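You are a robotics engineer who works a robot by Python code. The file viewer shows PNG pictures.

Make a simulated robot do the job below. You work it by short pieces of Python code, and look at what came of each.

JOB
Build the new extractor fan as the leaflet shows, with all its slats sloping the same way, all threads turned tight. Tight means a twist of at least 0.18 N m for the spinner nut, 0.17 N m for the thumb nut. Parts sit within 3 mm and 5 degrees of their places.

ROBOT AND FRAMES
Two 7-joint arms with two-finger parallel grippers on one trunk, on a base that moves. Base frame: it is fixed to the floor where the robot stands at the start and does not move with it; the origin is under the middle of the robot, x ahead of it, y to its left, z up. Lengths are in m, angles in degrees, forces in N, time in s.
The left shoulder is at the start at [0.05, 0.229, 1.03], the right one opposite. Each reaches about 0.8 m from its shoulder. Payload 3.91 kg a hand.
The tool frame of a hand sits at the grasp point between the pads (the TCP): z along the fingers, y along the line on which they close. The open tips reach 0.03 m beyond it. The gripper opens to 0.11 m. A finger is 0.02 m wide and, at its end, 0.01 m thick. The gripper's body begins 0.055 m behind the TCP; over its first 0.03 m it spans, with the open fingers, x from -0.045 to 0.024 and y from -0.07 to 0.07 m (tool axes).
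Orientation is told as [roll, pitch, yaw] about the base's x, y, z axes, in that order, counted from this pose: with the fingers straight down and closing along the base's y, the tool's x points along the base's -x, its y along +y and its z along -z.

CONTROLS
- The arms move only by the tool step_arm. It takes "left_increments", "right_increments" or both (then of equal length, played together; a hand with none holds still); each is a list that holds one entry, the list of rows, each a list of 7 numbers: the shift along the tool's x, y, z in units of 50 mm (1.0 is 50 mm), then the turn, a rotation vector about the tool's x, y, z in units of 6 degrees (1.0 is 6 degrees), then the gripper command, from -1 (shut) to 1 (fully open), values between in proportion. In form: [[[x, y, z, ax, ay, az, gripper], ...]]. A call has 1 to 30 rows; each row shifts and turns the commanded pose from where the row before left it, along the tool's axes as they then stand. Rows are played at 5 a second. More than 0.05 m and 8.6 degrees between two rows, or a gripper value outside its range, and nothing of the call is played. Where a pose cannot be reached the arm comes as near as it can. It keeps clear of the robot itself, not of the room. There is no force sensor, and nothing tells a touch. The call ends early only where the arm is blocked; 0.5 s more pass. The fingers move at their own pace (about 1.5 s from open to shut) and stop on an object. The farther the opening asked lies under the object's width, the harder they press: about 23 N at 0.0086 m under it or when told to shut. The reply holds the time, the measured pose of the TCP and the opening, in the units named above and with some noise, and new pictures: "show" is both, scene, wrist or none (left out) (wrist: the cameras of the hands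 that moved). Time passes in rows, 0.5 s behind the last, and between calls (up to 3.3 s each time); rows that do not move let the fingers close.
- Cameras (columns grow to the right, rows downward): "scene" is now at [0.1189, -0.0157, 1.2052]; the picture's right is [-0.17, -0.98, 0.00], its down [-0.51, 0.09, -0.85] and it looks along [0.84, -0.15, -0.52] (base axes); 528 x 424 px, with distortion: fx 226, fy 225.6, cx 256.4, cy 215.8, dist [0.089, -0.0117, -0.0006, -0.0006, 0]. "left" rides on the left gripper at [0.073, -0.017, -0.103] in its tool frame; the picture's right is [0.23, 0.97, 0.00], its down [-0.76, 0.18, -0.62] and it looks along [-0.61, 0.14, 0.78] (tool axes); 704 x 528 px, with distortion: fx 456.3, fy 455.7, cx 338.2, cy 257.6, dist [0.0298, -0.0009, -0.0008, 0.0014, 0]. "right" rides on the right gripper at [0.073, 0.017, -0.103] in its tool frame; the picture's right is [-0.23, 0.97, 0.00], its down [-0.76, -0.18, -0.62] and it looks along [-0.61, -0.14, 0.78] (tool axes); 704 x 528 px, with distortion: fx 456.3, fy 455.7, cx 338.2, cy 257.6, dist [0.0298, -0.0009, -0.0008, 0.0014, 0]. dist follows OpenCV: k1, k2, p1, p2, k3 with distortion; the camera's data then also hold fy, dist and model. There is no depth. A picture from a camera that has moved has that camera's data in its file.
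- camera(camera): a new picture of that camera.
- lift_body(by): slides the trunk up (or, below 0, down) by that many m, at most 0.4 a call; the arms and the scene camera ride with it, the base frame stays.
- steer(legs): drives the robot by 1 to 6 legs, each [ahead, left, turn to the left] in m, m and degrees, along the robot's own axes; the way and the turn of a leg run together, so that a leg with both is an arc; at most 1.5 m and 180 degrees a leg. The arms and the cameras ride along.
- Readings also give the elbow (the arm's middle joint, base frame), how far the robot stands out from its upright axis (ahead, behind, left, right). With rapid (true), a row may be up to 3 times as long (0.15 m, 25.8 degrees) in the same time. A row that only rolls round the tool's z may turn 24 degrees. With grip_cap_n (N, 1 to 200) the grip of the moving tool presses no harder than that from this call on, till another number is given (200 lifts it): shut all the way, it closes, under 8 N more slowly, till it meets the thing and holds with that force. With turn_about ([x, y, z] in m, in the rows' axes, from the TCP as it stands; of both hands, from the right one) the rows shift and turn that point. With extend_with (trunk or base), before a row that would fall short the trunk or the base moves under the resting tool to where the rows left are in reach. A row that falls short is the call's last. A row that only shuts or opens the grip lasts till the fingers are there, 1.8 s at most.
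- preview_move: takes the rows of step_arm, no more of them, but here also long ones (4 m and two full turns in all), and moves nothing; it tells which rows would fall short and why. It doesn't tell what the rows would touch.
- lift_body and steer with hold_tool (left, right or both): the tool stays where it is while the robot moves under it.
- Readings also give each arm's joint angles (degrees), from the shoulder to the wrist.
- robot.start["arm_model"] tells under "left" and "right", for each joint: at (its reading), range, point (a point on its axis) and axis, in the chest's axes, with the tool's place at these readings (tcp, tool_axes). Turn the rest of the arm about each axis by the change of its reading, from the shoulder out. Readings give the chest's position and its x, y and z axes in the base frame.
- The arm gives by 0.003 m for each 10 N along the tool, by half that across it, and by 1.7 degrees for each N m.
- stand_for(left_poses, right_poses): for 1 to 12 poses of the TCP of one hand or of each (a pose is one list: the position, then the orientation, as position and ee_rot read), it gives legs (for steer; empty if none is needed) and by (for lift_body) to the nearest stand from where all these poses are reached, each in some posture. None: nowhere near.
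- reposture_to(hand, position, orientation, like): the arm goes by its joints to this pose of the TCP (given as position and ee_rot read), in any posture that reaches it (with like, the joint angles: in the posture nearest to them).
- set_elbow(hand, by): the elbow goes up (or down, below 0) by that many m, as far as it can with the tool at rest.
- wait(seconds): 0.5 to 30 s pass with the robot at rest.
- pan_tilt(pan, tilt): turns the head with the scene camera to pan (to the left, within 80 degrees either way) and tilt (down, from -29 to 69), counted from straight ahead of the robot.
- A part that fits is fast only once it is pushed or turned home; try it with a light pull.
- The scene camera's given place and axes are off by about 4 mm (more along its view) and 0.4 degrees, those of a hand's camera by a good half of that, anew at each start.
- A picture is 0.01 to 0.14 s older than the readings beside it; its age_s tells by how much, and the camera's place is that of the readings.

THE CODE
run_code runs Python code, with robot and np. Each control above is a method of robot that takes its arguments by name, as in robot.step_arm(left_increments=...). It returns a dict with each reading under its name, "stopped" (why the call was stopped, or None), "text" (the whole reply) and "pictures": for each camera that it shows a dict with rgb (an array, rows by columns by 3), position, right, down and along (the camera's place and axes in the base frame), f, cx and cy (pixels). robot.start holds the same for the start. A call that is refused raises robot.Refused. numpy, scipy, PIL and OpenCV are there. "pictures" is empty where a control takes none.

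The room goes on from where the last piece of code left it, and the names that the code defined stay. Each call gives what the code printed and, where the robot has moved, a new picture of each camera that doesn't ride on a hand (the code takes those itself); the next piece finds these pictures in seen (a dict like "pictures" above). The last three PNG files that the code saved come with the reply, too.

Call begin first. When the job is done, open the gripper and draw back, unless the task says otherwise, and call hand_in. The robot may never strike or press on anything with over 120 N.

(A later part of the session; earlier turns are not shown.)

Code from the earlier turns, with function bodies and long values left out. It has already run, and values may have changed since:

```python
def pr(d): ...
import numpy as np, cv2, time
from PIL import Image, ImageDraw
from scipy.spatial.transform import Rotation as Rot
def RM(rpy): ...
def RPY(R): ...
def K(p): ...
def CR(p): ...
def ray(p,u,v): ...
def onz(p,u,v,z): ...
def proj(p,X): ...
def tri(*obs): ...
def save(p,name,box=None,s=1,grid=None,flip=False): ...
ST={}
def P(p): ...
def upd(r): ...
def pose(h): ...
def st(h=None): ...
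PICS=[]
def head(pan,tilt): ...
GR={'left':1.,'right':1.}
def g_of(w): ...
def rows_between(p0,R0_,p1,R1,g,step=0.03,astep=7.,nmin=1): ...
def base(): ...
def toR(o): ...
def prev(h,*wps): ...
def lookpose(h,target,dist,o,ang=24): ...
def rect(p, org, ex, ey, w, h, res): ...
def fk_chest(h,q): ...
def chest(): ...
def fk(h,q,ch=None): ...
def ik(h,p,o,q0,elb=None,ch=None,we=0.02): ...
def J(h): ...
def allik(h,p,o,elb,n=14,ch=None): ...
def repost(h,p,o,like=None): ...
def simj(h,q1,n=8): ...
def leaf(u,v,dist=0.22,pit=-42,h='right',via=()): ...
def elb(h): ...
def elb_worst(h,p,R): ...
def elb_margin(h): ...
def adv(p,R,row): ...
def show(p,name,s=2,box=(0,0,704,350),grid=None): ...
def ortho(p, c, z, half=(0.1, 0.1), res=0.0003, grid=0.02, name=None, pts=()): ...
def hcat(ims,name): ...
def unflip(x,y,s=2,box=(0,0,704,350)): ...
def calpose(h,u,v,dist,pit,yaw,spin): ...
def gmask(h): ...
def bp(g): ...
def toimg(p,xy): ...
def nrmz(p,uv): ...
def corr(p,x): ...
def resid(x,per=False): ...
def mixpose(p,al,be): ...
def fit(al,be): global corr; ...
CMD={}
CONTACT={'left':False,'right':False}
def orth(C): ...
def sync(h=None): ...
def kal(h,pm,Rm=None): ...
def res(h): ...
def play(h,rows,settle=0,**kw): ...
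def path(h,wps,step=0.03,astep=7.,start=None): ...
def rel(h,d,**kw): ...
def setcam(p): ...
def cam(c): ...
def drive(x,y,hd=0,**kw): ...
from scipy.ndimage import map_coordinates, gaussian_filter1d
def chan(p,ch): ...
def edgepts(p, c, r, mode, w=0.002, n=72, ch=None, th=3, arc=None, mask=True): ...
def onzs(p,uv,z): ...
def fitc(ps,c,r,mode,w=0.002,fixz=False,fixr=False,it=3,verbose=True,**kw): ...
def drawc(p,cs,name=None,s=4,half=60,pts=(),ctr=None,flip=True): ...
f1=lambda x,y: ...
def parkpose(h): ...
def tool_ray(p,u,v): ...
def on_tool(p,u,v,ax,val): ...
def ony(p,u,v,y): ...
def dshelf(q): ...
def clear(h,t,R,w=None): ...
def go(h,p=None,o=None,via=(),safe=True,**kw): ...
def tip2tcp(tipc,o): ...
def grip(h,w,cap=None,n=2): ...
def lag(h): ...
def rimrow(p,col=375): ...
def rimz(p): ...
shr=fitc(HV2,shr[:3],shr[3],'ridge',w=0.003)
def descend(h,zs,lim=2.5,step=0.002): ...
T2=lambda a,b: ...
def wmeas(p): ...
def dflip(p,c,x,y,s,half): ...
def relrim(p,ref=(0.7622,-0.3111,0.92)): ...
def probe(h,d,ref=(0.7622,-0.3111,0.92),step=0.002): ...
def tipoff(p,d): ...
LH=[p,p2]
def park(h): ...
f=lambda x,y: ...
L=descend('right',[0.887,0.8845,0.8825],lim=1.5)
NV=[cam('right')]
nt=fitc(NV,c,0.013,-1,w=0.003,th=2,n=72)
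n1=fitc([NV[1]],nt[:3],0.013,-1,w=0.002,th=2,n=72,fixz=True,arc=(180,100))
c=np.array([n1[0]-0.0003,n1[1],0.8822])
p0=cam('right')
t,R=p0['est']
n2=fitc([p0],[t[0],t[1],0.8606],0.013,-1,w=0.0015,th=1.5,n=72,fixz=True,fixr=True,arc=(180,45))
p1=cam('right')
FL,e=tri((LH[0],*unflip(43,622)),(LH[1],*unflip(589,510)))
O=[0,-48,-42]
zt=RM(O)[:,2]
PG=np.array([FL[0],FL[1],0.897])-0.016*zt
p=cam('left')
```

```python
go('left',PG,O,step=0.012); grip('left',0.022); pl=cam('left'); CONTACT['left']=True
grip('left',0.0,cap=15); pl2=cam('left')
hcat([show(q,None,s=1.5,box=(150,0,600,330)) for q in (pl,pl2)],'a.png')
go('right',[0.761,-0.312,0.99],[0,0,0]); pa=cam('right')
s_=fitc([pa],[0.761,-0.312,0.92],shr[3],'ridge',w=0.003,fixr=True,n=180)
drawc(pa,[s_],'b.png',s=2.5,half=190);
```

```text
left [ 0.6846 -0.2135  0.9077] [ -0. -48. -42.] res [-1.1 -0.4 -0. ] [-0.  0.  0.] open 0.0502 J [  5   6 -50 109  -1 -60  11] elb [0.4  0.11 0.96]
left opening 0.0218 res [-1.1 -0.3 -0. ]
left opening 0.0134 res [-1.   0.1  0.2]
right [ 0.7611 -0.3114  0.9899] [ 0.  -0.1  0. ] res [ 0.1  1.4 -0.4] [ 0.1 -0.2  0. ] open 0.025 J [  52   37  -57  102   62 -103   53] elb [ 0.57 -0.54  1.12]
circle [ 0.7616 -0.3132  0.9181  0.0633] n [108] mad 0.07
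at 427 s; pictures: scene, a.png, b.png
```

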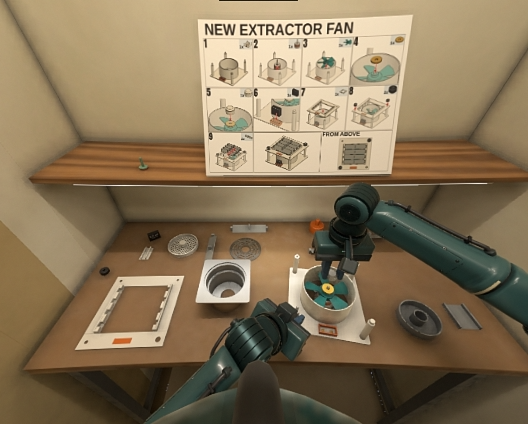

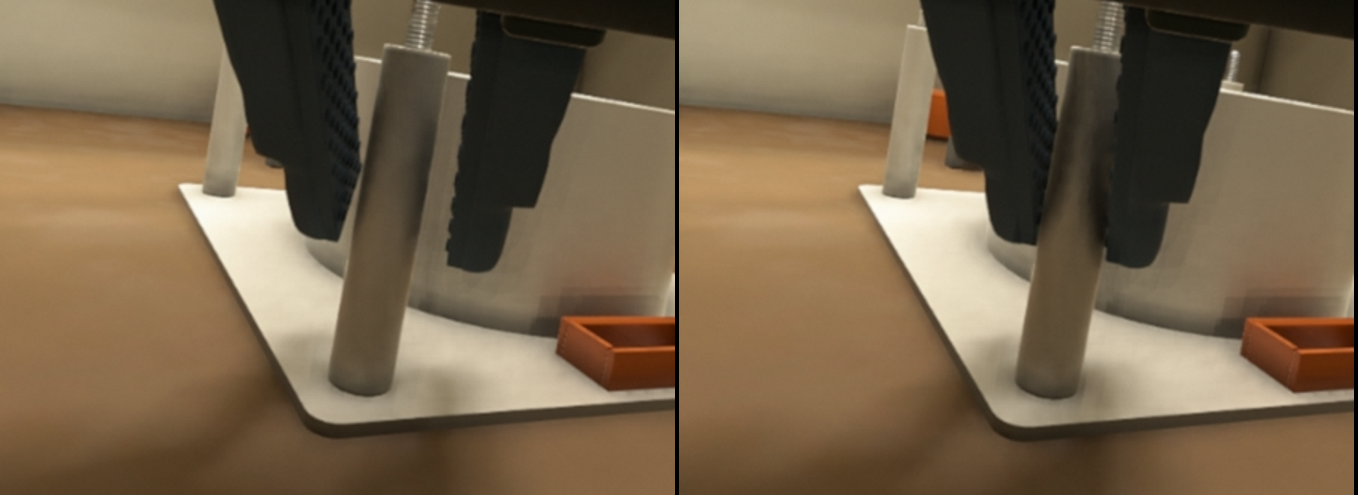

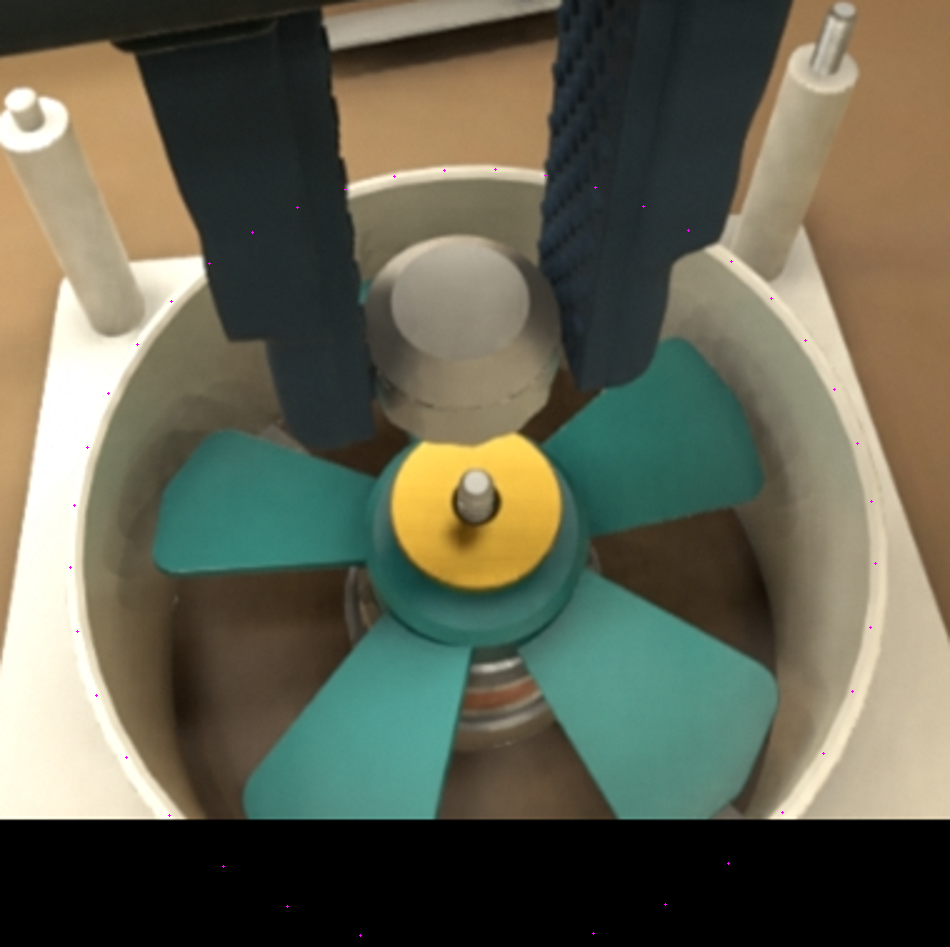

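```python
RIM=np.array([0.7616,-0.3132,0.9185])
def rr(p): return relrim(p,RIM)*1e3
def spin(h,deg,dz=0,per=20,settle=3,**kw):
    # deg>0: clockwise seen from above (about tool +z); dz>0: along the tool
    n=int(np.ceil(abs(deg)/per)); 
    if dz!=0: n=int(np.ceil(abs(deg)/8.4))
    return play(h,[[0,0,dz/n/0.05,0,0,deg/n/6,GR[h]]]*n,settle=settle,**kw)
go('right',[0.7616,-0.3132,0.957],[0,0,0],step=0.012); p=cam('right'); print(rr(p),CMD['right'][0])
for k in range(3):
    spin('right',-65); p=cam('right'); print(RPY(p['est'][1]).round(1),rr(p),CMD['right'][0],J('right'))
show(p,'a.png');
```

```text
right [ 0.7614 -0.3134  0.9568] [ 0.  -0.1  0. ] res [-0.7 -0.8 -0.8] [ 0.1 -0.2  0. ] open 0.025 J [ 49  37 -58 100  59 -99  51] elb [ 0.56 -0.53  1.11]
[ 0.5906 -1.2221 36.7874] [ 0.7613 -0.3135  0.9568]
[-0.   0.  64.9] [ 0.892  -0.9627 37.0977] [ 0.7612 -0.3136  0.9565] [ 55.8  39.6 -67.1  99.5  64.5 -93.7 -11. ]
[  0.1  -0.  130.1] [-0.0367 -0.8921 36.8983] [ 0.7608 -0.3134  0.9563] [ 60.5  40.8 -73.5  99.5  67.8 -90.1 -74.5]
[   0.2    0.1 -165. ] [ 0.0202 -1.3904 37.0066] [ 0.7609 -0.3138  0.956 ] [  66.    41.8  -80.7   99.7   71.2  -86.3 -137.7]
at 433 s; pictures: scene, a.png
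```

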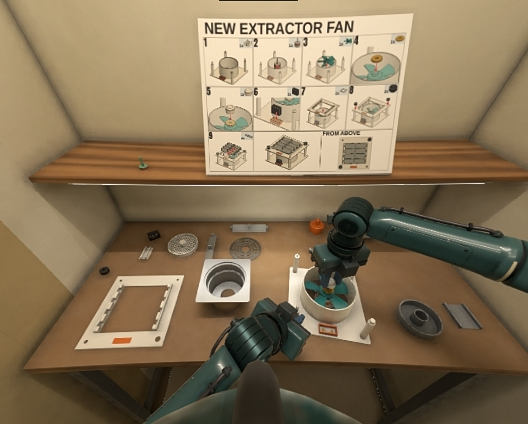

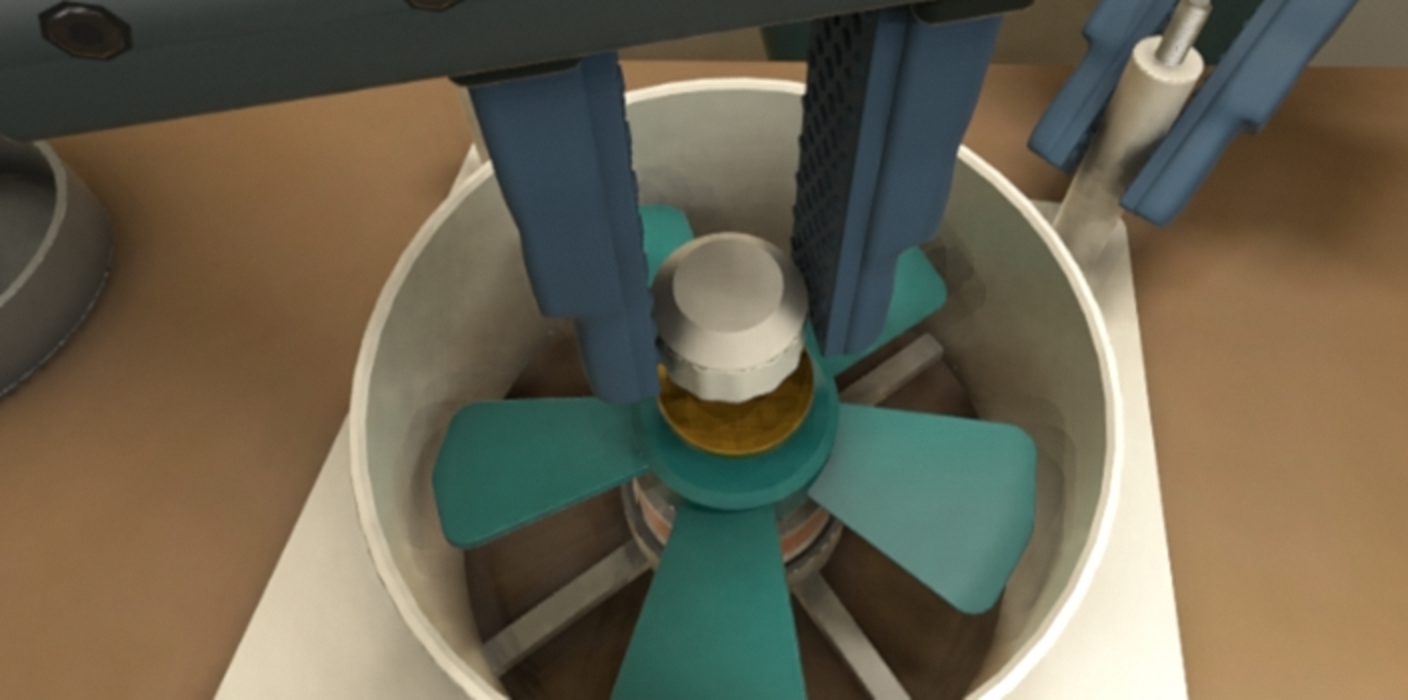

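```python
CONTACT['right']=True
def pr_(h='right',tag=''):
    p,e,ea=lag(h); r_=rr(p); print(tag,'cmd',CMD[h][0],'yaw',RPY(CMD[h][1])[2].round(0),'lag',e.round(1),ea.round(2),'rr',r_.round(2),'open',ST[h+'_opening']); L.append(p); return p,e,ea,r_
L=[]
rel('right',[-0.0003,0.0011,-0.004],quiet=True,step=0.002); pr_()
for k in range(4):
    rel('right',[0,0,-0.0018],quiet=True,step=0.002); p,e,ea,r_=pr_()
hcat([save(q,None,box=(290,130,390,250),s=2.7,flip=True) for q in L],'a.png');
```

```text
cmd [ 0.7606 -0.3127  0.952 ] yaw -165.0 lag [-0.7  0.3  0. ] [-0.13 -0.12 -0.1 ] rr [-0.61  0.26 33.21] open 0.025
 cmd [ 0.7606 -0.3127  0.9502] yaw -165.0 lag [-0.1  0.8  1.5] [-0.13 -0.12 -0.1 ] rr [-0.48  0.08 31.77] open 0.025
 cmd [ 0.7606 -0.3127  0.9484] yaw -165.0 lag [-0.3 -0.3  1.3] [-0.13 -0.12 -0.1 ] rr [-0.32  0.29 30.52] open 0.025
 cmd [ 0.7606 -0.3127  0.9466] yaw -165.0 lag [0.1 0.7 0.1] [-0.13 -0.12 -0.1 ] rr [-0.4   0.24 28.1 ] open 0.025
 cmd [ 0.7606 -0.3127  0.9448] yaw -165.0 lag [-0.5 -0.6  1. ] [-0.13 -0.12 -0.1 ] rr [-0.32  0.09 25.99] open 0.025
at 438 s; pictures: scene, a.png
```

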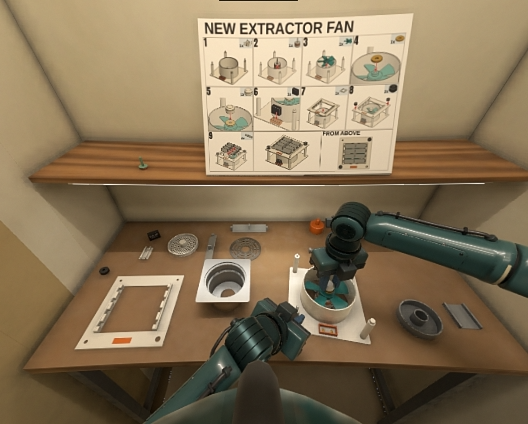

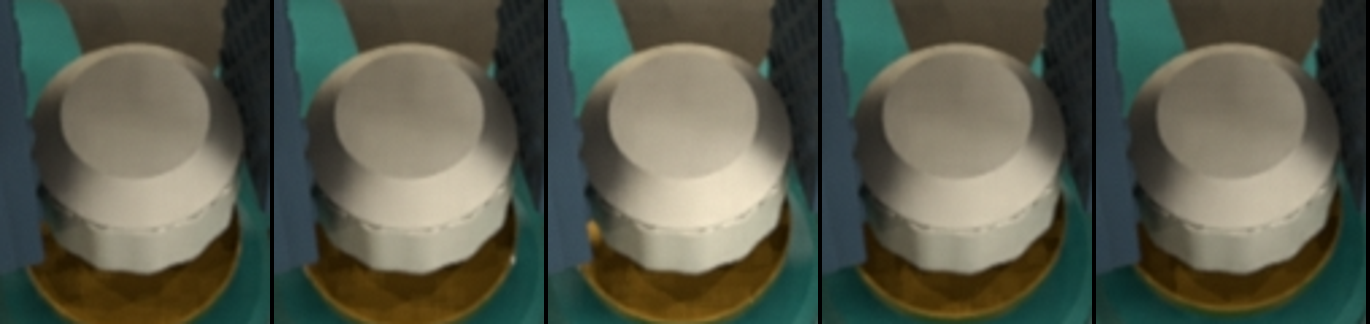

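```python
L=[]
for k in range(3):
    rel('right',[0,0,-0.001],quiet=True,step=0.002); p,e,ea,r_=pr_()
    if r_[2]-(CMD['right'][0][2]-0.9188)*1e3>1.3: break
hcat([save(q,None,box=(290,130,390,250),s=2.7,flip=True) for q in L],'a.png');
```

```text
cmd [ 0.7606 -0.3127  0.9438] yaw -165.0 lag [ 0.  -0.6  1.2] [-0.04 -0.09 -0.1 ] rr [-0.23 -0.14 24.56] open 0.025
 cmd [ 0.7606 -0.3127  0.9428] yaw -165.0 lag [ 0.  -0.6  2.2] [-0.04 -0.09 -0.1 ] rr [-0.18 -0.1  24.61] open 0.025
 cmd [ 0.7606 -0.3127  0.9418] yaw -165.0 lag [-0.  -0.5  3.2] [-0.04 -0.09 -0.1 ] rr [-0.21 -0.12 24.56] open 0.025
at 440 s; pictures: scene, a.png
```

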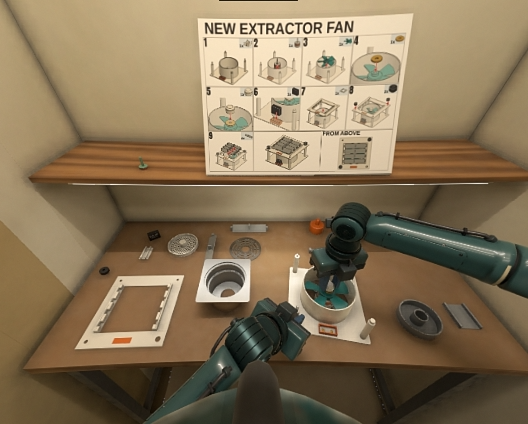

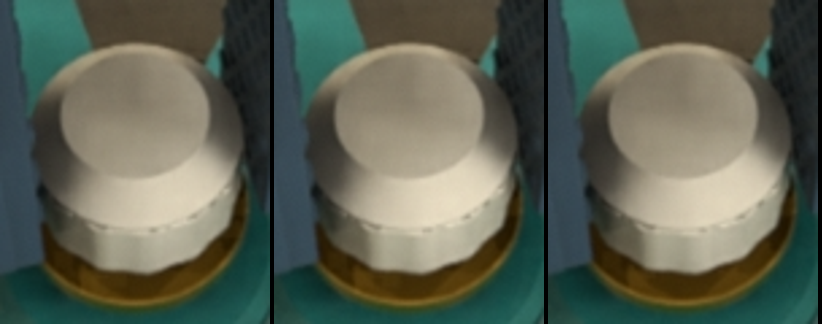

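```python
rel('right',[0,0,0.0008],quiet=True,step=0.002)
grip('right',0.0,cap=10); L=[]; pr_()
for k in range(5):
    spin('right',54,per=14); p,e,ea,r_=pr_()
print(J('right'))
hcat([save(q,None,box=(280,100,420,250),s=1.6,flip=True) for q in L],'a.png');
```

```text
right opening 0.0251 res [1.5 0.2 2.2]
 cmd [ 0.7606 -0.3127  0.9426] yaw -165.0 lag [ 0.  -0.5  2.4] [-0.04 -0.09 -0.1 ] rr [-0.27 -0.16 24.53] open 0.0251
 cmd [ 0.7606 -0.3127  0.9426] yaw 141.0 lag [-0.2  0.2  1.3] [-0.18  0.08 -0.1 ] rr [-0.28  0.33 24.34] open 0.0251
 cmd [ 0.7606 -0.3127  0.9426] yaw 87.0 lag [0.3 0.2 1.9] [-0.16  0.24 -0.  ] rr [ 0.09  0.49 24.09] open 0.0251
 cmd [ 0.7606 -0.3127  0.9426] yaw 33.0 lag [ 1.1 -0.1  1.1] [-0.05  0.34  0.1 ] rr [ 0.34  0.29 24.09] open 0.0251
 cmd [ 0.7606 -0.3127  0.9426] yaw -21.0 lag [ 0.9 -0.3  0.7] [ 0.2   0.18 -0.1 ] rr [ 0.53  0.01 23.81] open 0.0251
 cmd [ 0.7606 -0.3127  0.9426] yaw -75.0 lag [ 0.9 -0.7  0. ] [ 0.08  0.25 -0.  ] rr [ 0.42 -0.32 23.69] open 0.0251
[  39.8   31.1  -46.    98.4   49.7 -104.9  120.2]
at 449 s; pictures: scene, a.png
```

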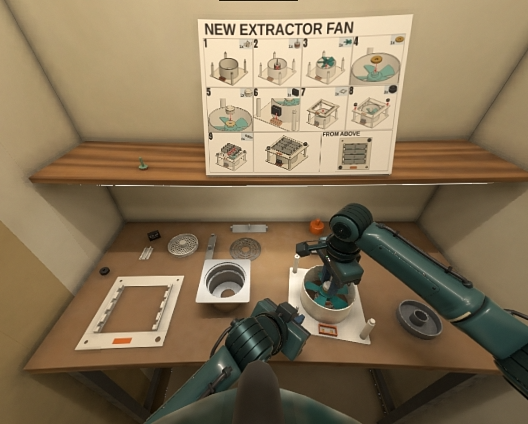

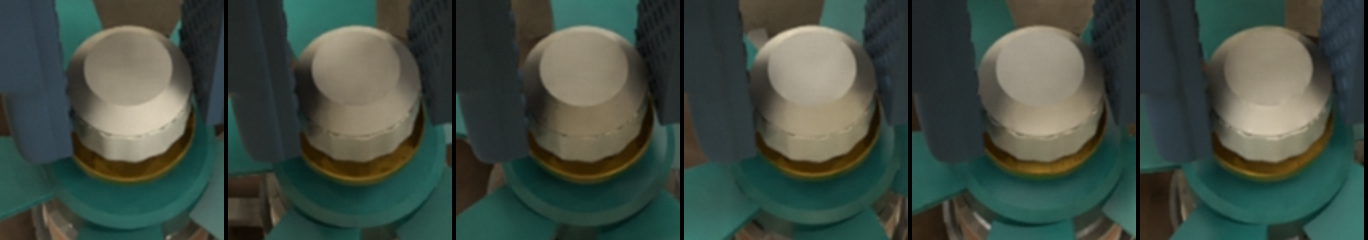

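```python
def rewind(h,deg,w=0.04,cap=10,dz=0):
    grip(h,w); spin(h,-deg,per=23,settle=1)
    if dz: rel(h,[0,0,dz],quiet=True,check=False)
    grip(h,w-0.009,n=1); grip(h,0.0,cap=cap,n=3)
rewind('right',270,dz=-0.0008); L=[]; pr_()
for k in range(5):
    spin('right',54,per=14); p,e,ea,r_=pr_()
    if ea[2]>0.25: break
print(J('right'))
hcat([save(q,None,box=(280,100,420,250),s=1.6,flip=True) for q in L],'a.png');
```

```text
right opening 0.0401 res [0.9 0.4 0. ]
right opening 0.0325 res [ 0.6 -0.1  0.5]
right opening 0.0253 res [ 0.1 -0.6  1.1]
 cmd [ 0.7606 -0.3127  0.9418] yaw -165.0 lag [-0.3 -1.   1.1] [-0.02  0.23 -0.  ] rr [-0.72 -0.31 23.34] open 0.0253
 cmd [ 0.7606 -0.3127  0.9418] yaw 141.0 lag [-0.6 -0.   0.9] [ 0.1   0.11 -0.  ] rr [-0.69  0.46 23.24] open 0.0253
 cmd [ 0.7606 -0.3127  0.9418] yaw 87.0 lag [-0.4  0.4  0.8] [ 0.03  0.03 -0.1 ] rr [-0.07  0.95 22.91] open 0.0253
 cmd [ 0.7606 -0.3127  0.9418] yaw 33.0 lag [0.4 0.7 1.2] [ 0.03  0.03 -0.1 ] rr [ 0.6   0.55 22.91] open 0.0253
 cmd [ 0.7606 -0.3127  0.9418] yaw -21.0 lag [ 1.4 -0.7  0.1] [ 0.01  0.25 -0.1 ] rr [ 1.03 -0.05 22.69] open 0.0253
 cmd [ 0.7606 -0.3127  0.9418] yaw -75.0 lag [ 1.  -1.1 -0. ] [ 0.13  0.06 -0.1 ] rr [ 0.49 -0.86 22.47] open 0.0253
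[  39.9   31.4  -46.4   98.4   49.9 -104.3  120.4]
at 463 s; pictures: scene, a.png
```

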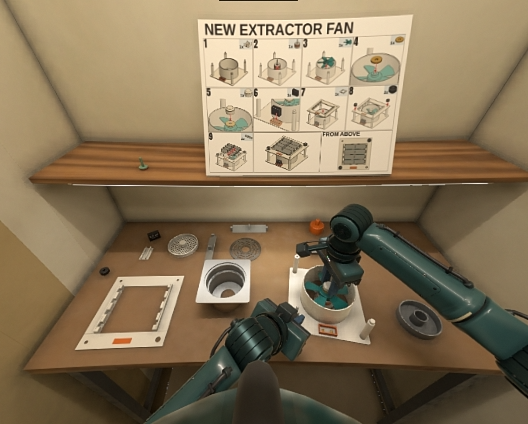

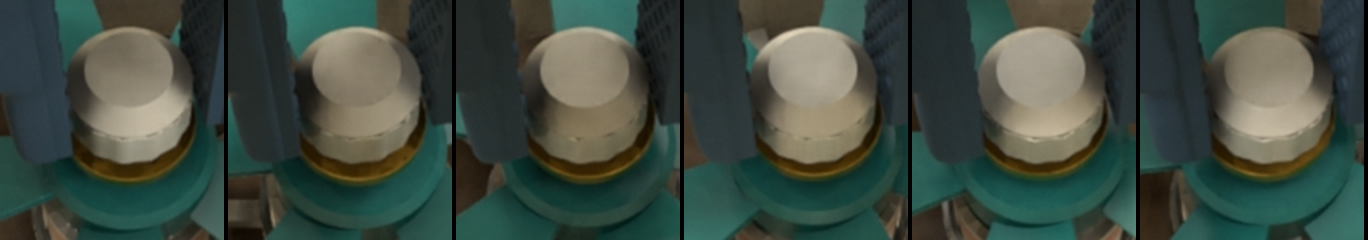

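```python
rewind('right',270,dz=-0.0004); L=[]; pr_()
for k in range(10):
    spin('right',27,per=9); p,e,ea,r_=pr_()
    if ea[2]>0.2: break
print(J('right'))
hcat([save(q,None,box=(280,100,420,250),s=1.9,flip=True) for q in L[-5:]],'a.png');
```

```text
right opening 0.0404 res [0.6 0.4 1.4]
right opening 0.0324 res [0.4 0.2 0.9]
right opening 0.0254 res [0.3 0.4 0.8]
 cmd [ 0.7606 -0.3127  0.9414] yaw -165.0 lag [-0.7 -0.7  0.9] [-0.09  0.1  -0.1 ] rr [-0.91 -0.34 22.85] open 0.0254
 cmd [ 0.7606 -0.3127  0.9414] yaw 168.0 lag [-1.1 -1.1  1.1] [ 0.08  0.23 -0.  ] rr [-0.97  0.13 22.83] open 0.0254
 cmd [ 0.7606 -0.3127  0.9414] yaw 141.0 lag [-0.6  0.4  1.3] [ 0.08  0.25 -0.  ] rr [-0.77  0.65 22.72] open 0.0254
 cmd [ 0.7606 -0.3127  0.9414] yaw 114.0 lag [-0.1 -0.4  0.6] [0.04 0.26 0.1 ] rr [-0.4   0.88 22.63] open 0.0254
 cmd [ 0.7606 -0.3127  0.9414] yaw 87.0 lag [ 0.  -0.3  0.6] [ 0.04  0.23 -0.2 ] rr [ 0.02  1.17 22.43] open 0.0254
 cmd [ 0.7606 -0.3127  0.9414] yaw 60.0 lag [0.7 0.2 0.3] [-0.04  0.31 -0.  ] rr [ 0.64  1.06 22.42] open 0.0254
 cmd [ 0.7606 -0.3127  0.9414] yaw 33.0 lag [0.6 0.8 0.3] [-0.13  0.28 -0.  ] rr [ 0.88  0.69 22.42] open 0.0254
 cmd [ 0.7606 -0.3127  0.9414] yaw 6.0 lag [0.7 0.4 0.2] [0.21 0.25 0.2 ] rr [ 1.21  0.23 22.21] open 0.0254
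 cmd [ 0.7606 -0.3127  0.9414] yaw -21.0 lag [ 0.9 -0.4  0.2] [ 0.33  0.24 -0.2 ] rr [ 1.18 -0.25 22.12] open 0.0254
 cmd [ 0.7606 -0.3127  0.9414] yaw -48.0 lag [-0.2 -0.4  0.2] [-0.17  0.26 -0.  ] rr [-0.22 -0.13 23.55] open 0.0254
 cmd [ 0.7606 -0.3127  0.9414] yaw -75.0 lag [ 0.6 -0.7  0.1] [-0.11  0.2  -0.2 ] rr [ 0.65 -0.93 22.  ] open 0.0254
[  40.1   31.4  -46.8   98.2   50.  -104.2  120.6]
at 483 s; pictures: scene, a.png
```

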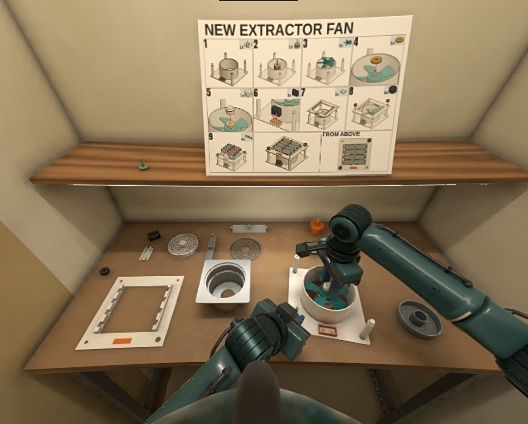

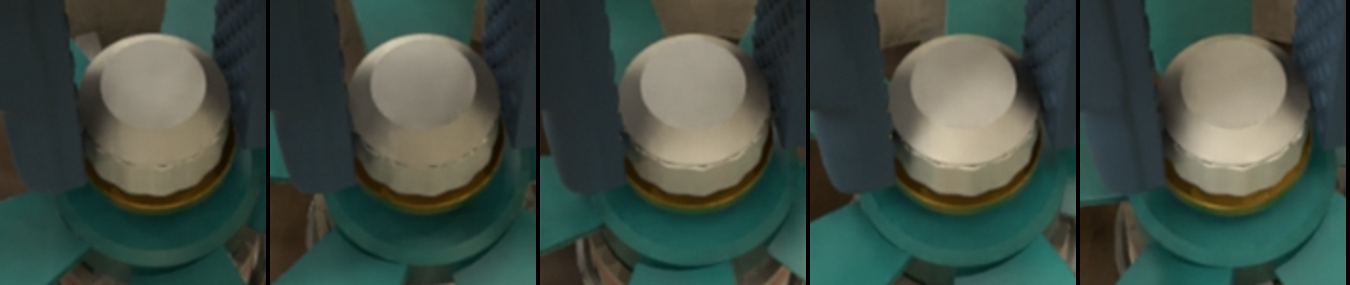

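```python
grip('right',0.04); rel('right',[0.0006,0.0002,-0.0005],quiet=True,check=False)
rewind('right',270); L=[]; pr_()
for k in range(10):
    spin('right',27,per=9); p,e,ea,r_=pr_()
    if ea[2]>0.25: break
print(J('right'))
hcat([save(q,None,box=(280,100,420,250),s=1.9,flip=True) for q in L[-5:]],'a.png');
```

```text
right opening 0.0403 res [ 0.6 -0.1  3. ]
right opening 0.0403 res [ 1.7 -0.3  1.3]
right opening 0.0332 res [2.4 0.6 1.2]
right opening 0.0252 res [2.3 0.8 1.2]
 cmd [ 0.7612 -0.3125  0.9409] yaw -165.0 lag [ 0.7 -0.3  1.1] [-0.11  0.2  -0.1 ] rr [ 0.54  0.05 22.43] open 0.0252
 cmd [ 0.7612 -0.3125  0.9409] yaw 168.0 lag [ 1.4 -0.1  1.3] [-0.    0.35  0.1 ] rr [ 0.52 -0.17 22.29] open 0.0252
 cmd [ 0.7612 -0.3125  0.9409] yaw 141.0 lag [ 0.4 -0.3  0.7] [ 0.1   0.11 -0.  ] rr [ 0.3  -0.35 22.36] open 0.0252
 cmd [ 0.7612 -0.3125  0.9409] yaw 114.0 lag [-0.3  0.2  0.8] [ 0.04  0.26 -0.2 ] rr [ 0.18 -0.44 22.2 ] open 0.0252
 cmd [ 0.7612 -0.3125  0.9409] yaw 87.0 lag [0.2 0.1 1. ] [0.25 0.32 0.1 ] rr [ 0.04 -0.36 21.95] open 0.0252
 cmd [ 0.7612 -0.3125  0.9409] yaw 60.0 lag [0.  0.3 0.7] [ 0.13  0.21 -0.3 ] rr [-0.14 -0.31 21.95] open 0.0252
 cmd [ 0.7612 -0.3125  0.9409] yaw 33.0 lag [0.1 0.4 0.9] [ 0.06  0.17 -0.  ] rr [-1.46  0.33 23.47] open 0.0252
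 cmd [ 0.7612 -0.3125  0.9409] yaw 6.0 lag [-0.4 -0.4  0.5] [ 0.2   0.35 -0.3 ] rr [-1.29  0.68 22.01] open 0.0252
 cmd [ 0.7612 -0.3125  0.9409] yaw -21.0 lag [-0.1  0.1  0.1] [ 0.21  0.5  -0.2 ] rr [ 0.06  0.24 21.75] open 0.0252
 cmd [ 0.7612 -0.3125  0.9409] yaw -48.0 lag [ 0.1 -0.5  0.1] [ 0.04  0.17 -0.1 ] rr [ 0.11  0.32 21.67] open 0.0252
 cmd [ 0.7612 -0.3125  0.9409] yaw -75.0 lag [-0.3 -0.4  0.3] [-0.02  0.23 -0.1 ] rr [ 0.36  0.28 21.59] open 0.0252
[  40.8   31.6  -47.6   98.1   50.7 -104.   121. ]
at 504 s; pictures: scene, a.png
```

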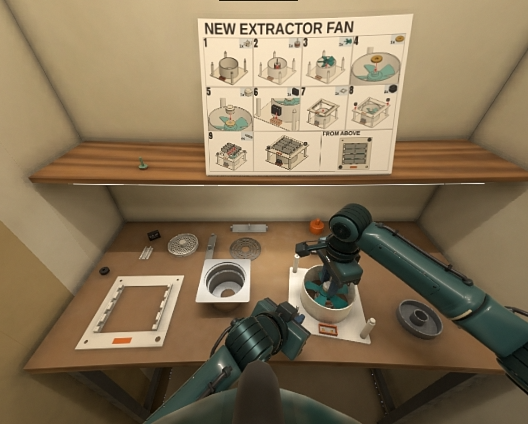

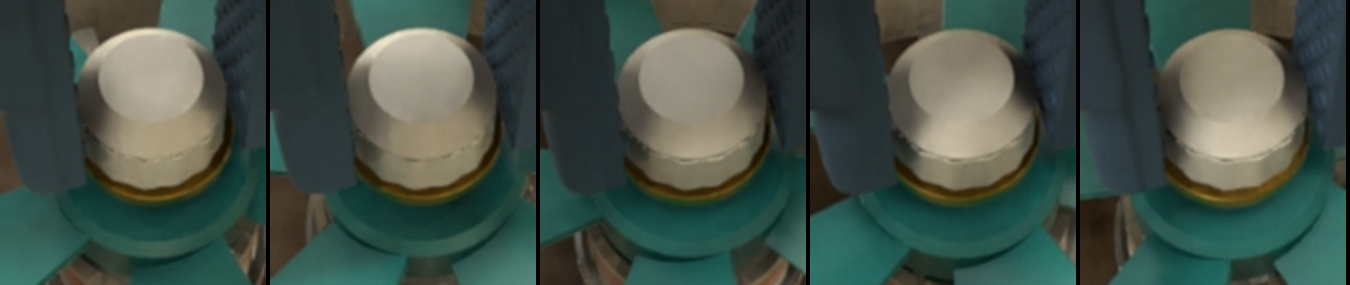

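```python
rewind('right',270); L=[]; pr_()
for k in range(10):
    spin('right',27,per=9); p,e,ea,r_=pr_()
    if ea[2]>0.25: break
print(J('right'))
hcat([save(q,None,box=(280,100,420,250),s=1.9,flip=True) for q in L[-5:]],'a.png');
```

```text
right opening 0.0404 res [ 1.7 -0.4  0.9]
right opening 0.0328 res [1.3 0.2 0.3]
right opening 0.0251 res [1.2 0.5 0.3]
 cmd [ 0.7612 -0.3125  0.9409] yaw -165.0 lag [ 0.3 -0.2 -0.2] [-0.06  0.01  0.2 ] rr [ 0.1  -0.06 22.31] open 0.0251
 cmd [ 0.7612 -0.3125  0.9409] yaw 168.0 lag [ 0.1 -0.6  0.5] [-0.08 -0.04 -0.  ] rr [-0.   -0.08 22.23] open 0.0251
 cmd [ 0.7612 -0.3125  0.9409] yaw 141.0 lag [0.2 0.  0.2] [-0.12  0.16 -0.  ] rr [ 0.18 -0.08 22.22] open 0.0251
 cmd [ 0.7612 -0.3125  0.9409] yaw 114.0 lag [-0.1  0.2  0. ] [ 0.08  0.16 -0.1 ] rr [-0.06 -0.25 22.12] open 0.0251
 cmd [ 0.7612 -0.3125  0.9409] yaw 87.0 lag [-0.3  0.4  0.7] [-0.06  0.14 -0.1 ] rr [-0.06  0.14 21.86] open 0.0251
 cmd [ 0.7612 -0.3125  0.9409] yaw 60.0 lag [-0.3 -0.   0.2] [-0.09  0.22 -0.1 ] rr [ 0.05  0.14 21.85] open 0.0251
 cmd [ 0.7612 -0.3125  0.9409] yaw 33.0 lag [ 0.3  0.8 -0.2] [-0.1   0.42 -0.1 ] rr [ 0.11  0.1  21.89] open 0.0251
 cmd [ 0.7612 -0.3125  0.9409] yaw 6.0 lag [0.5 0.4 0.4] [ 0.13  0.04 -0.2 ] rr [ 0.06  0.2  21.67] open 0.0251
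 cmd [ 0.7612 -0.3125  0.9409] yaw -21.0 lag [ 0.8  0.8 -0.2] [0.07 0.13 0.1 ] rr [ 0.17  0.19 21.59] open 0.0251
 cmd [ 0.7612 -0.3125  0.9409] yaw -48.0 lag [0.5 0.6 0.5] [ 0.26  0.23 -0.2 ] rr [ 0.31  0.02 21.58] open 0.0251
 cmd [ 0.7612 -0.3125  0.9409] yaw -75.0 lag [0.5 0.4 0.3] [ 0.22  0.5  -0.2 ] rr [ 0.52 -0.09 21.47] open 0.0251
[  40.8   31.8  -47.7   98.    51.  -103.6  121. ]
at 523 s; pictures: scene, a.png
```

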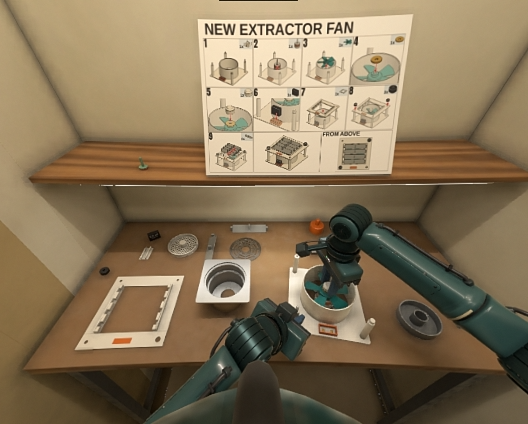

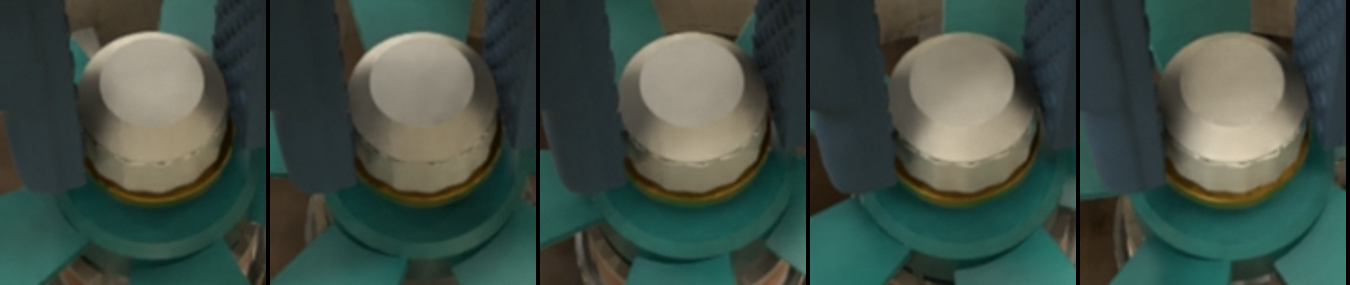

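```python
rewind('right',270); L=[]; pr_()
for k in range(10):
    spin('right',27,per=9); p,e,ea,r_=pr_()
    if ea[2]>0.25: break
print(J('right'))
hcat([save(q,None,box=(280,100,420,250),s=1.9,flip=True) for q in L[-5:]],'a.png');
save(L[-1],'b.png',box=(280,100,420,250),s=6,flip=True);
```

```text
right opening 0.0404 res [-0.6  1.1  0.4]
right opening 0.0327 res [ 0.1 -0.2  0.7]
right opening 0.0253 res [-0.  -0.2  0.7]
 cmd [ 0.7612 -0.3125  0.9409] yaw -165.0 lag [-1.3 -0.9  1.3] [-0.19  0.08  0.1 ] rr [-0.39 -0.14 22.25] open 0.0253
 cmd [ 0.7612 -0.3125  0.9409] yaw 168.0 lag [-0.9 -0.9  0.9] [-0.06  0.05 -0.  ] rr [-0.49  0.02 22.22] open 0.0253
 cmd [ 0.7612 -0.3125  0.9409] yaw 141.0 lag [-1.2 -0.3  0.8] [0.03 0.03 0.1 ] rr [-0.22  0.11 22.26] open 0.0248
 cmd [ 0.7612 -0.3125  0.9409] yaw 114.0 lag [-0.3 -0.1  0.8] [-0.01  0.12 -0.1 ] rr [-0.15 -0.03 22.29] open 0.0248
 cmd [ 0.7612 -0.3125  0.9409] yaw 87.0 lag [ 0.3 -0.9  1.3] [ 0.24  0.12 -0.1 ] rr [-0.07 -0.06 22.09] open 0.0251
 cmd [ 0.7612 -0.3125  0.9409] yaw 60.0 lag [0.7 0.9 1.3] [ 0.12 -0.02 -0.  ] rr [ 0.27  0.62 22.25] open 0.0253
 cmd [ 0.7612 -0.3125  0.9409] yaw 33.0 lag [0.3 0.9 1.4] [0.15 0.23 0.2 ] rr [ 0.14  0.05 22.48] open 0.0254
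 cmd [ 0.7612 -0.3125  0.9409] yaw 6.0 lag [0.7 0.6 1.3] [-0.1   0.32  0.1 ] rr [ 0.74  0.32 22.51] open 0.0253
 cmd [ 0.7612 -0.3125  0.9409] yaw -21.0 lag [1.2 0.1 1. ] [0.14 0.31 0.1 ] rr [ 0.88 -0.05 22.6 ] open 0.0251
 cmd [ 0.7612 -0.3125  0.9409] yaw -48.0 lag [ 1.1 -0.7  0.9] [-0.02  0.39 -0.1 ] rr [ 0.82 -0.41 22.76] open 0.0249
 cmd [ 0.7612 -0.3125  0.9409] yaw -75.0 lag [ 0.1 -0.9  0.8] [0.03 0.03 0.3 ] rr [ 0.54 -0.9  22.35] open 0.0248
[  41.2   32.2  -48.2   98.5   51.3 -103.5  121. ]
at 541 s; pictures: scene, a.png, b.png
```

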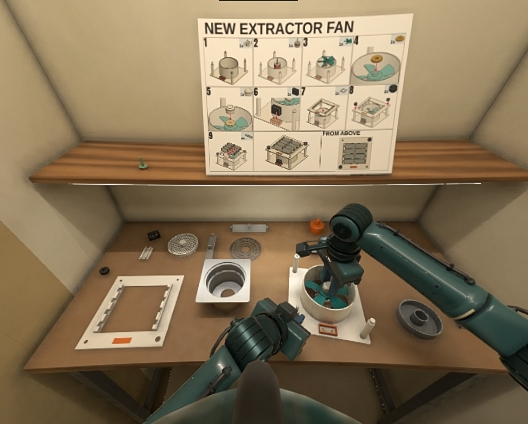

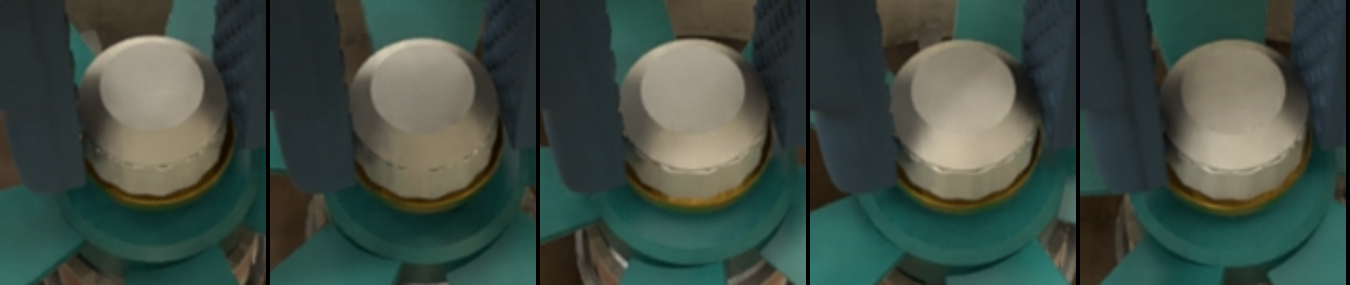

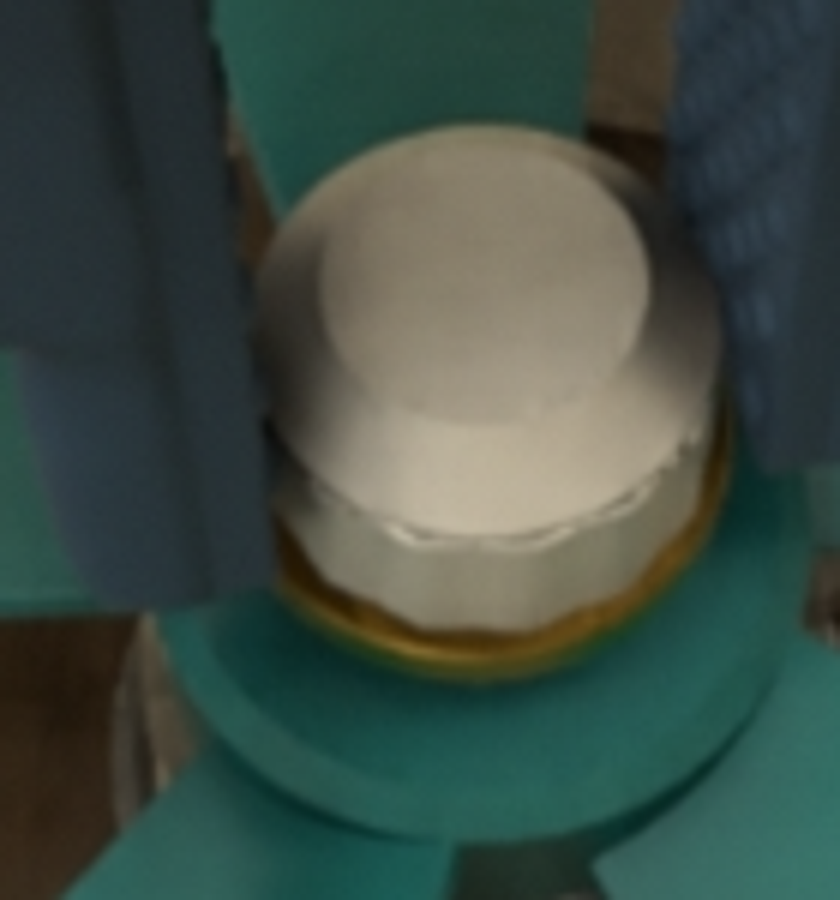

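```python
def polar(p,c,z,r0,r1,a0=-70,a1=70,sc=6):
    # unwrap the side of a cylinder as seen from the camera; angles in the tool's frame
    t,R=p['est']; az=np.arctan2(R[1,0],R[0,0]); A=az+np.radians(np.linspace(a0,a1,(a1-a0)*sc))
    S=np.linspace(0,1,70); X=np.stack([c[0]+np.outer(r0+(r1-r0)*S,np.cos(A)),c[1]+np.outer(r0+(r1-r0)*S,np.sin(A)),np.outer(z[0]+(z[1]-z[0])*S,np.ones(len(A)))],-1)
    uv=proj(p,X.reshape(-1,3)).reshape(70,-1,2).astype(np.float32); return cv2.remap(p['rgb'],uv[...,0],uv[...,1],cv2.INTER_CUBIC)
def strips(L,name,zs=(-0.018,-0.036),r=0.0127):
    ims=[]
    for p in L:
        t=p['est'][0]; a=polar(p,t,(t[2]+zs[0],t[2]+zs[1]),r,r).astype(float); a=np.clip((a-a.mean())*2.2+128,0,255).astype(np.uint8); ims+= [a,np.zeros((3,a.shape[1],3),np.uint8)]
    Image.fromarray(np.vstack(ims)).save(name)
grip('right',0.04); rel('right',[0.0002,0,-0.002],quiet=True,check=False); spin('right',-150,per=23)
L=[]; pr_(tag='open'); grip('right',0.031); grip('right',0.0,cap=200,n=4); pr_(tag='shut')
for k in range(8):
    spin('right',4,per=2,settle=0); p,e,ea,r_=pr_()
strips(L,'a.png')
```

```text
right opening 0.0402 res [ 1.  -0.1  0.5]
open cmd [ 0.7614 -0.3125  0.9389] yaw 75.0 lag [-0.3  0.7  0.9] [ 0.01 -0.06  0.2 ] rr [ 0.83  0.49 20.12] open 0.0402
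right opening 0.0308 res [0.1 0.9 0.8]
right opening 0.0244 res [-0.5  1.1  0.9]
shut cmd [ 0.7614 -0.3125  0.9389] yaw 75.0 lag [-0.7  1.1  1. ] [0.03 0.03 0.2 ] rr [ 0.19  0.88 20.17] open 0.0244
 cmd [ 0.7614 -0.3125  0.9389] yaw 71.0 lag [-0.7  0.9  1.1] [-0.16  0.1   0.5 ] rr [ 0.26  0.91 20.24] open 0.0244
 cmd [ 0.7614 -0.3125  0.9389] yaw 67.0 lag [-0.5  0.6  0.8] [-0.02  0.16  0.4 ] rr [ 0.37  0.84 20.18] open 0.0244
 cmd [ 0.7614 -0.3125  0.9389] yaw 63.0 lag [-0.8 -0.1  1.2] [-0.06  0.08  0.5 ] rr [ 0.28  0.8  20.24] open 0.0244
 cmd [ 0.7614 -0.3125  0.9389] yaw 59.0 lag [-1.1  0.5  0.9] [-0.    0.17  0.4 ] rr [ 0.38  0.71 20.26] open 0.0244
 cmd [ 0.7614 -0.3125  0.9389] yaw 55.0 lag [-0.2  0.7  0.9] [-0.11  0.01  0.3 ] rr [ 0.28  0.72 20.29] open 0.0244
 cmd [ 0.7614 -0.3125  0.9389] yaw 51.0 lag [-0.4  0.   1.5] [-0.04  0.1   0.2 ] rr [ 0.37  0.61 20.29] open 0.0244
 cmd [ 0.7614 -0.3125  0.9389] yaw 47.0 lag [-0.6  0.3  1.1] [-0.11  0.03  0.2 ] rr [ 0.37  0.63 20.3 ] open 0.0244
 cmd [ 0.7614 -0.3125  0.9389] yaw 43.0 lag [-1.1  0.   1.3] [-0.11  0.04  0.2 ] rr [ 0.41  0.59 20.3 ] open 0.0244
at 553 s; pictures: scene, a.png
```

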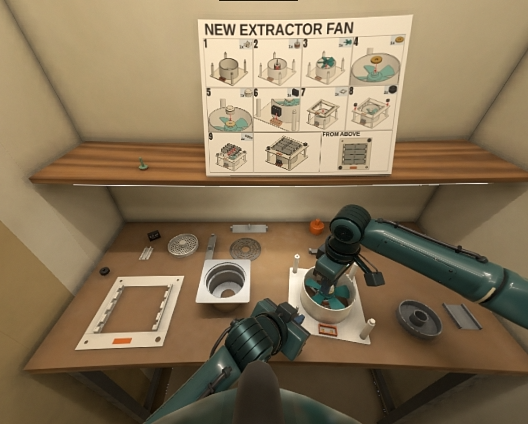

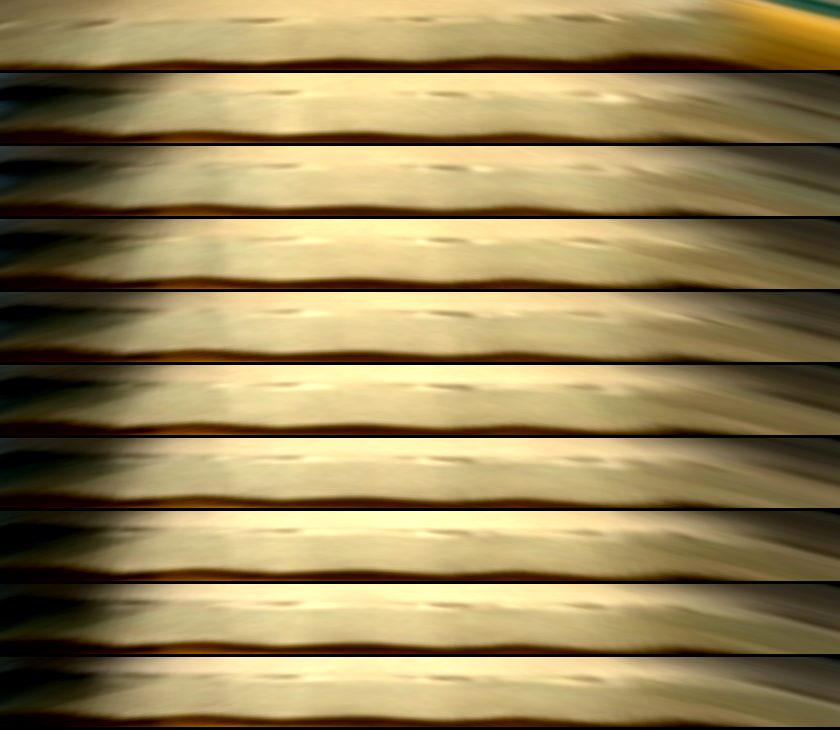

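```python
def blade_ang(p):
    c=p['est'][0]-relrim(p,RIM); A=np.radians(np.arange(0,360,0.25)); out=[]
    X=np.c_[c[0]+0.03*np.cos(A),c[1]+0.03*np.sin(A),np.full(len(A),c[2]-0.0255)]
    uv=proj(p,X); g=chan(p,[-1,1,0])/(chan(p,None)+10); v=map_coordinates(g,[uv[:,1],uv[:,0]],order=1)
    t,R=p['est']; az=np.arctan2(R[1,0],R[0,0]); d=(np.degrees(A-az)+180)%360-180; w=(abs(d)<72)
    z=np.sum((v>0.35)[w]*np.exp(5j*A[w])); return round(np.degrees(np.angle(z))/5,1)
print([ (round(RPY(p['est'][1])[2]),blade_ang(p)) for p in PICS[-45:] if p['cam']=='right'])
hcat([ortho(q,RIM,0.895,half=(0.1,0.1),res=0.00045,grid=0) for q in (L[0],L[4],L[-1])],'a.png');
```

```text
[(-48, np.float64(-3.6)), (-75, np.float64(-4.5)), (-165, np.float64(-0.3)), (168, np.float64(-0.3)), (141, np.float64(-3.0)), (114, np.float64(0.2)), (87, np.float64(1.0)), (60, np.float64(-2.6)), (33, np.float64(-5.1)), (6, np.float64(-3.4)), (-21, np.float64(0.4)), (-48, np.float64(-4.3)), (-75, np.float64(-4.3)), (-165, np.float64(-0.1)), (168, np.float64(-0.4)), (141, np.float64(-3.1)), (114, np.float64(1.7)), (87, np.float64(2.1)), (60, np.float64(-2.6)), (33, np.float64(-3.9)), (6, np.float64(-2.6)), (-21, np.float64(0.4)), (-48, np.float64(-4.3)), (-75, np.float64(-4.4)), (-165, np.float64(0.3)), (168, np.float64(-0.5)), (141, np.float64(-3.3)), (114, np.float64(-2.0)), (87, np.float64(0.1)), (60, np.float64(-4.6)), (33, np.float64(-6.6)), (6, np.float64(-6.2)), (-21, np.float64(-3.6)), (-48, np.float64(-8.9)), (-75, np.float64(-8.1)), (75, np.float64(-5.9)), (75, np.float64(-4.9)), (72, np.float64(-7.3)), (67, np.float64(-8.7)), (63, np.float64(-9.5)), (59, np.float64(-11.0)), (55, np.float64(-12.0)), (51, np.float64(-13.4)), (47, np.float64(-14.8)), (43, np.float64(-16.2))]
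at 553 s; pictures: a.png
```

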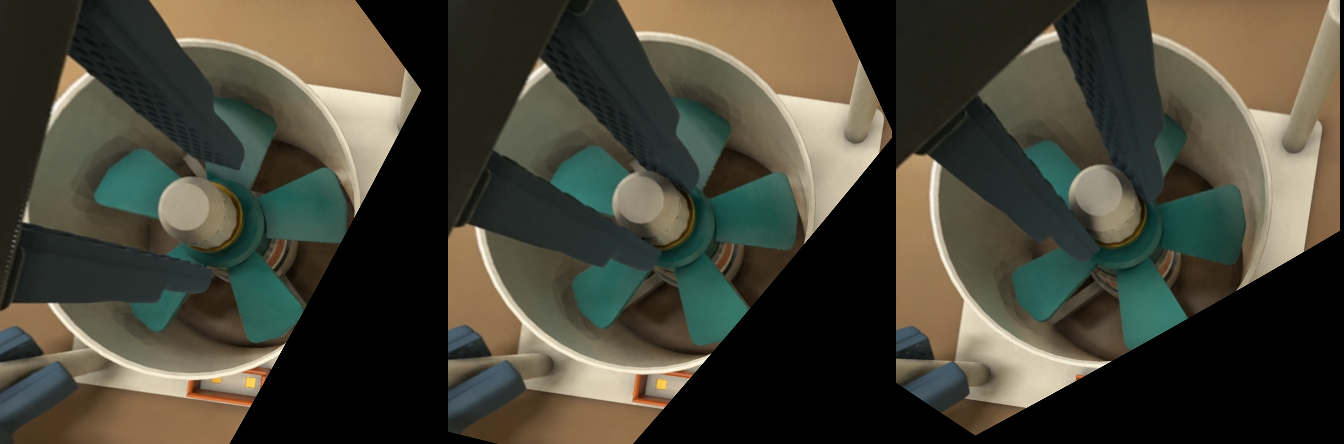

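```python
def flute(p,r=0.0127,zs=(-0.028,-0.040),n=14):
    t=p['est'][0]; a=polar(p,t,(t[2]+zs[0],t[2]+zs[1]),r,r,-45,45,4).astype(float)[...,2]
    prof=a.sum(0); x=np.radians(np.linspace(-45,45,len(prof))); prof=prof-np.polyval(np.polyfit(x,prof,3),x)
    z=np.sum(prof*np.hanning(len(prof))*np.exp(1j*n*x)); return round(np.degrees(np.angle(z))/n,1)
print([flute(q) for q in L])
L=[]
for k in range(12):
    spin('right',8,per=2,settle=0); p,e,ea=lag('right'); L.append(p); print(RPY(CMD['right'][1])[2].round(0),'twist lag',ea[2].round(2),'cam',np.degrees(Rot.from_matrix(p['tcp2'][1]@CMD['right'][1].T).as_rotvec())[2].round(2),'z',rr(p)[2].round(2),'flute',flute(p),'blade',blade_ang(p),ST['right_opening'])
    if ea[2]>0.9: break
strips(L,'a.png')
```

```text
[np.float64(-1.8), np.float64(2.2), np.float64(2.3), np.float64(2.3), np.float64(2.5), np.float64(1.7), np.float64(2.4), np.float64(1.3), np.float64(1.9), np.float64(2.2)]
35.0 twist lag 0.5 cam 0.5 z 20.34 flute 2.5 blade -19.3 0.0244
27.0 twist lag 0.6 cam 0.68 z 20.3 flute 3.6 blade -22.1 0.0244
19.0 twist lag 0.7 cam 0.79 z 20.25 flute 3.9 blade -24.7 0.0244
11.0 twist lag 0.5 cam 0.46 z 19.98 flute 6.4 blade -27.4 0.0244
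3.0 twist lag 0.5 cam 0.48 z 20.17 flute 6.0 blade -30.3 0.0244
-5.0 twist lag 0.5 cam 0.48 z 20.1 flute 6.5 blade -33.4 0.0244
-13.0 twist lag 0.3 cam 0.36 z 20.03 flute 7.0 blade 34.8 0.0244
-21.0 twist lag 0.6 cam 0.55 z 20.05 flute 6.9 blade 31.3 0.0245
-29.0 twist lag 0.6 cam 0.5 z 20.1 flute 12.3 blade 28.9 0.0249
-37.0 twist lag 0.7 cam 0.61 z 20.09 flute -10.4 blade 27.1 0.025
-45.0 twist lag 0.4 cam 0.35 z 20.0 flute -4.0 blade 25.3 0.025
-53.0 twist lag 0.4 cam 0.47 z 19.87 flute 0.5 blade 23.9 0.0248
at 565 s; pictures: scene, a.png
```

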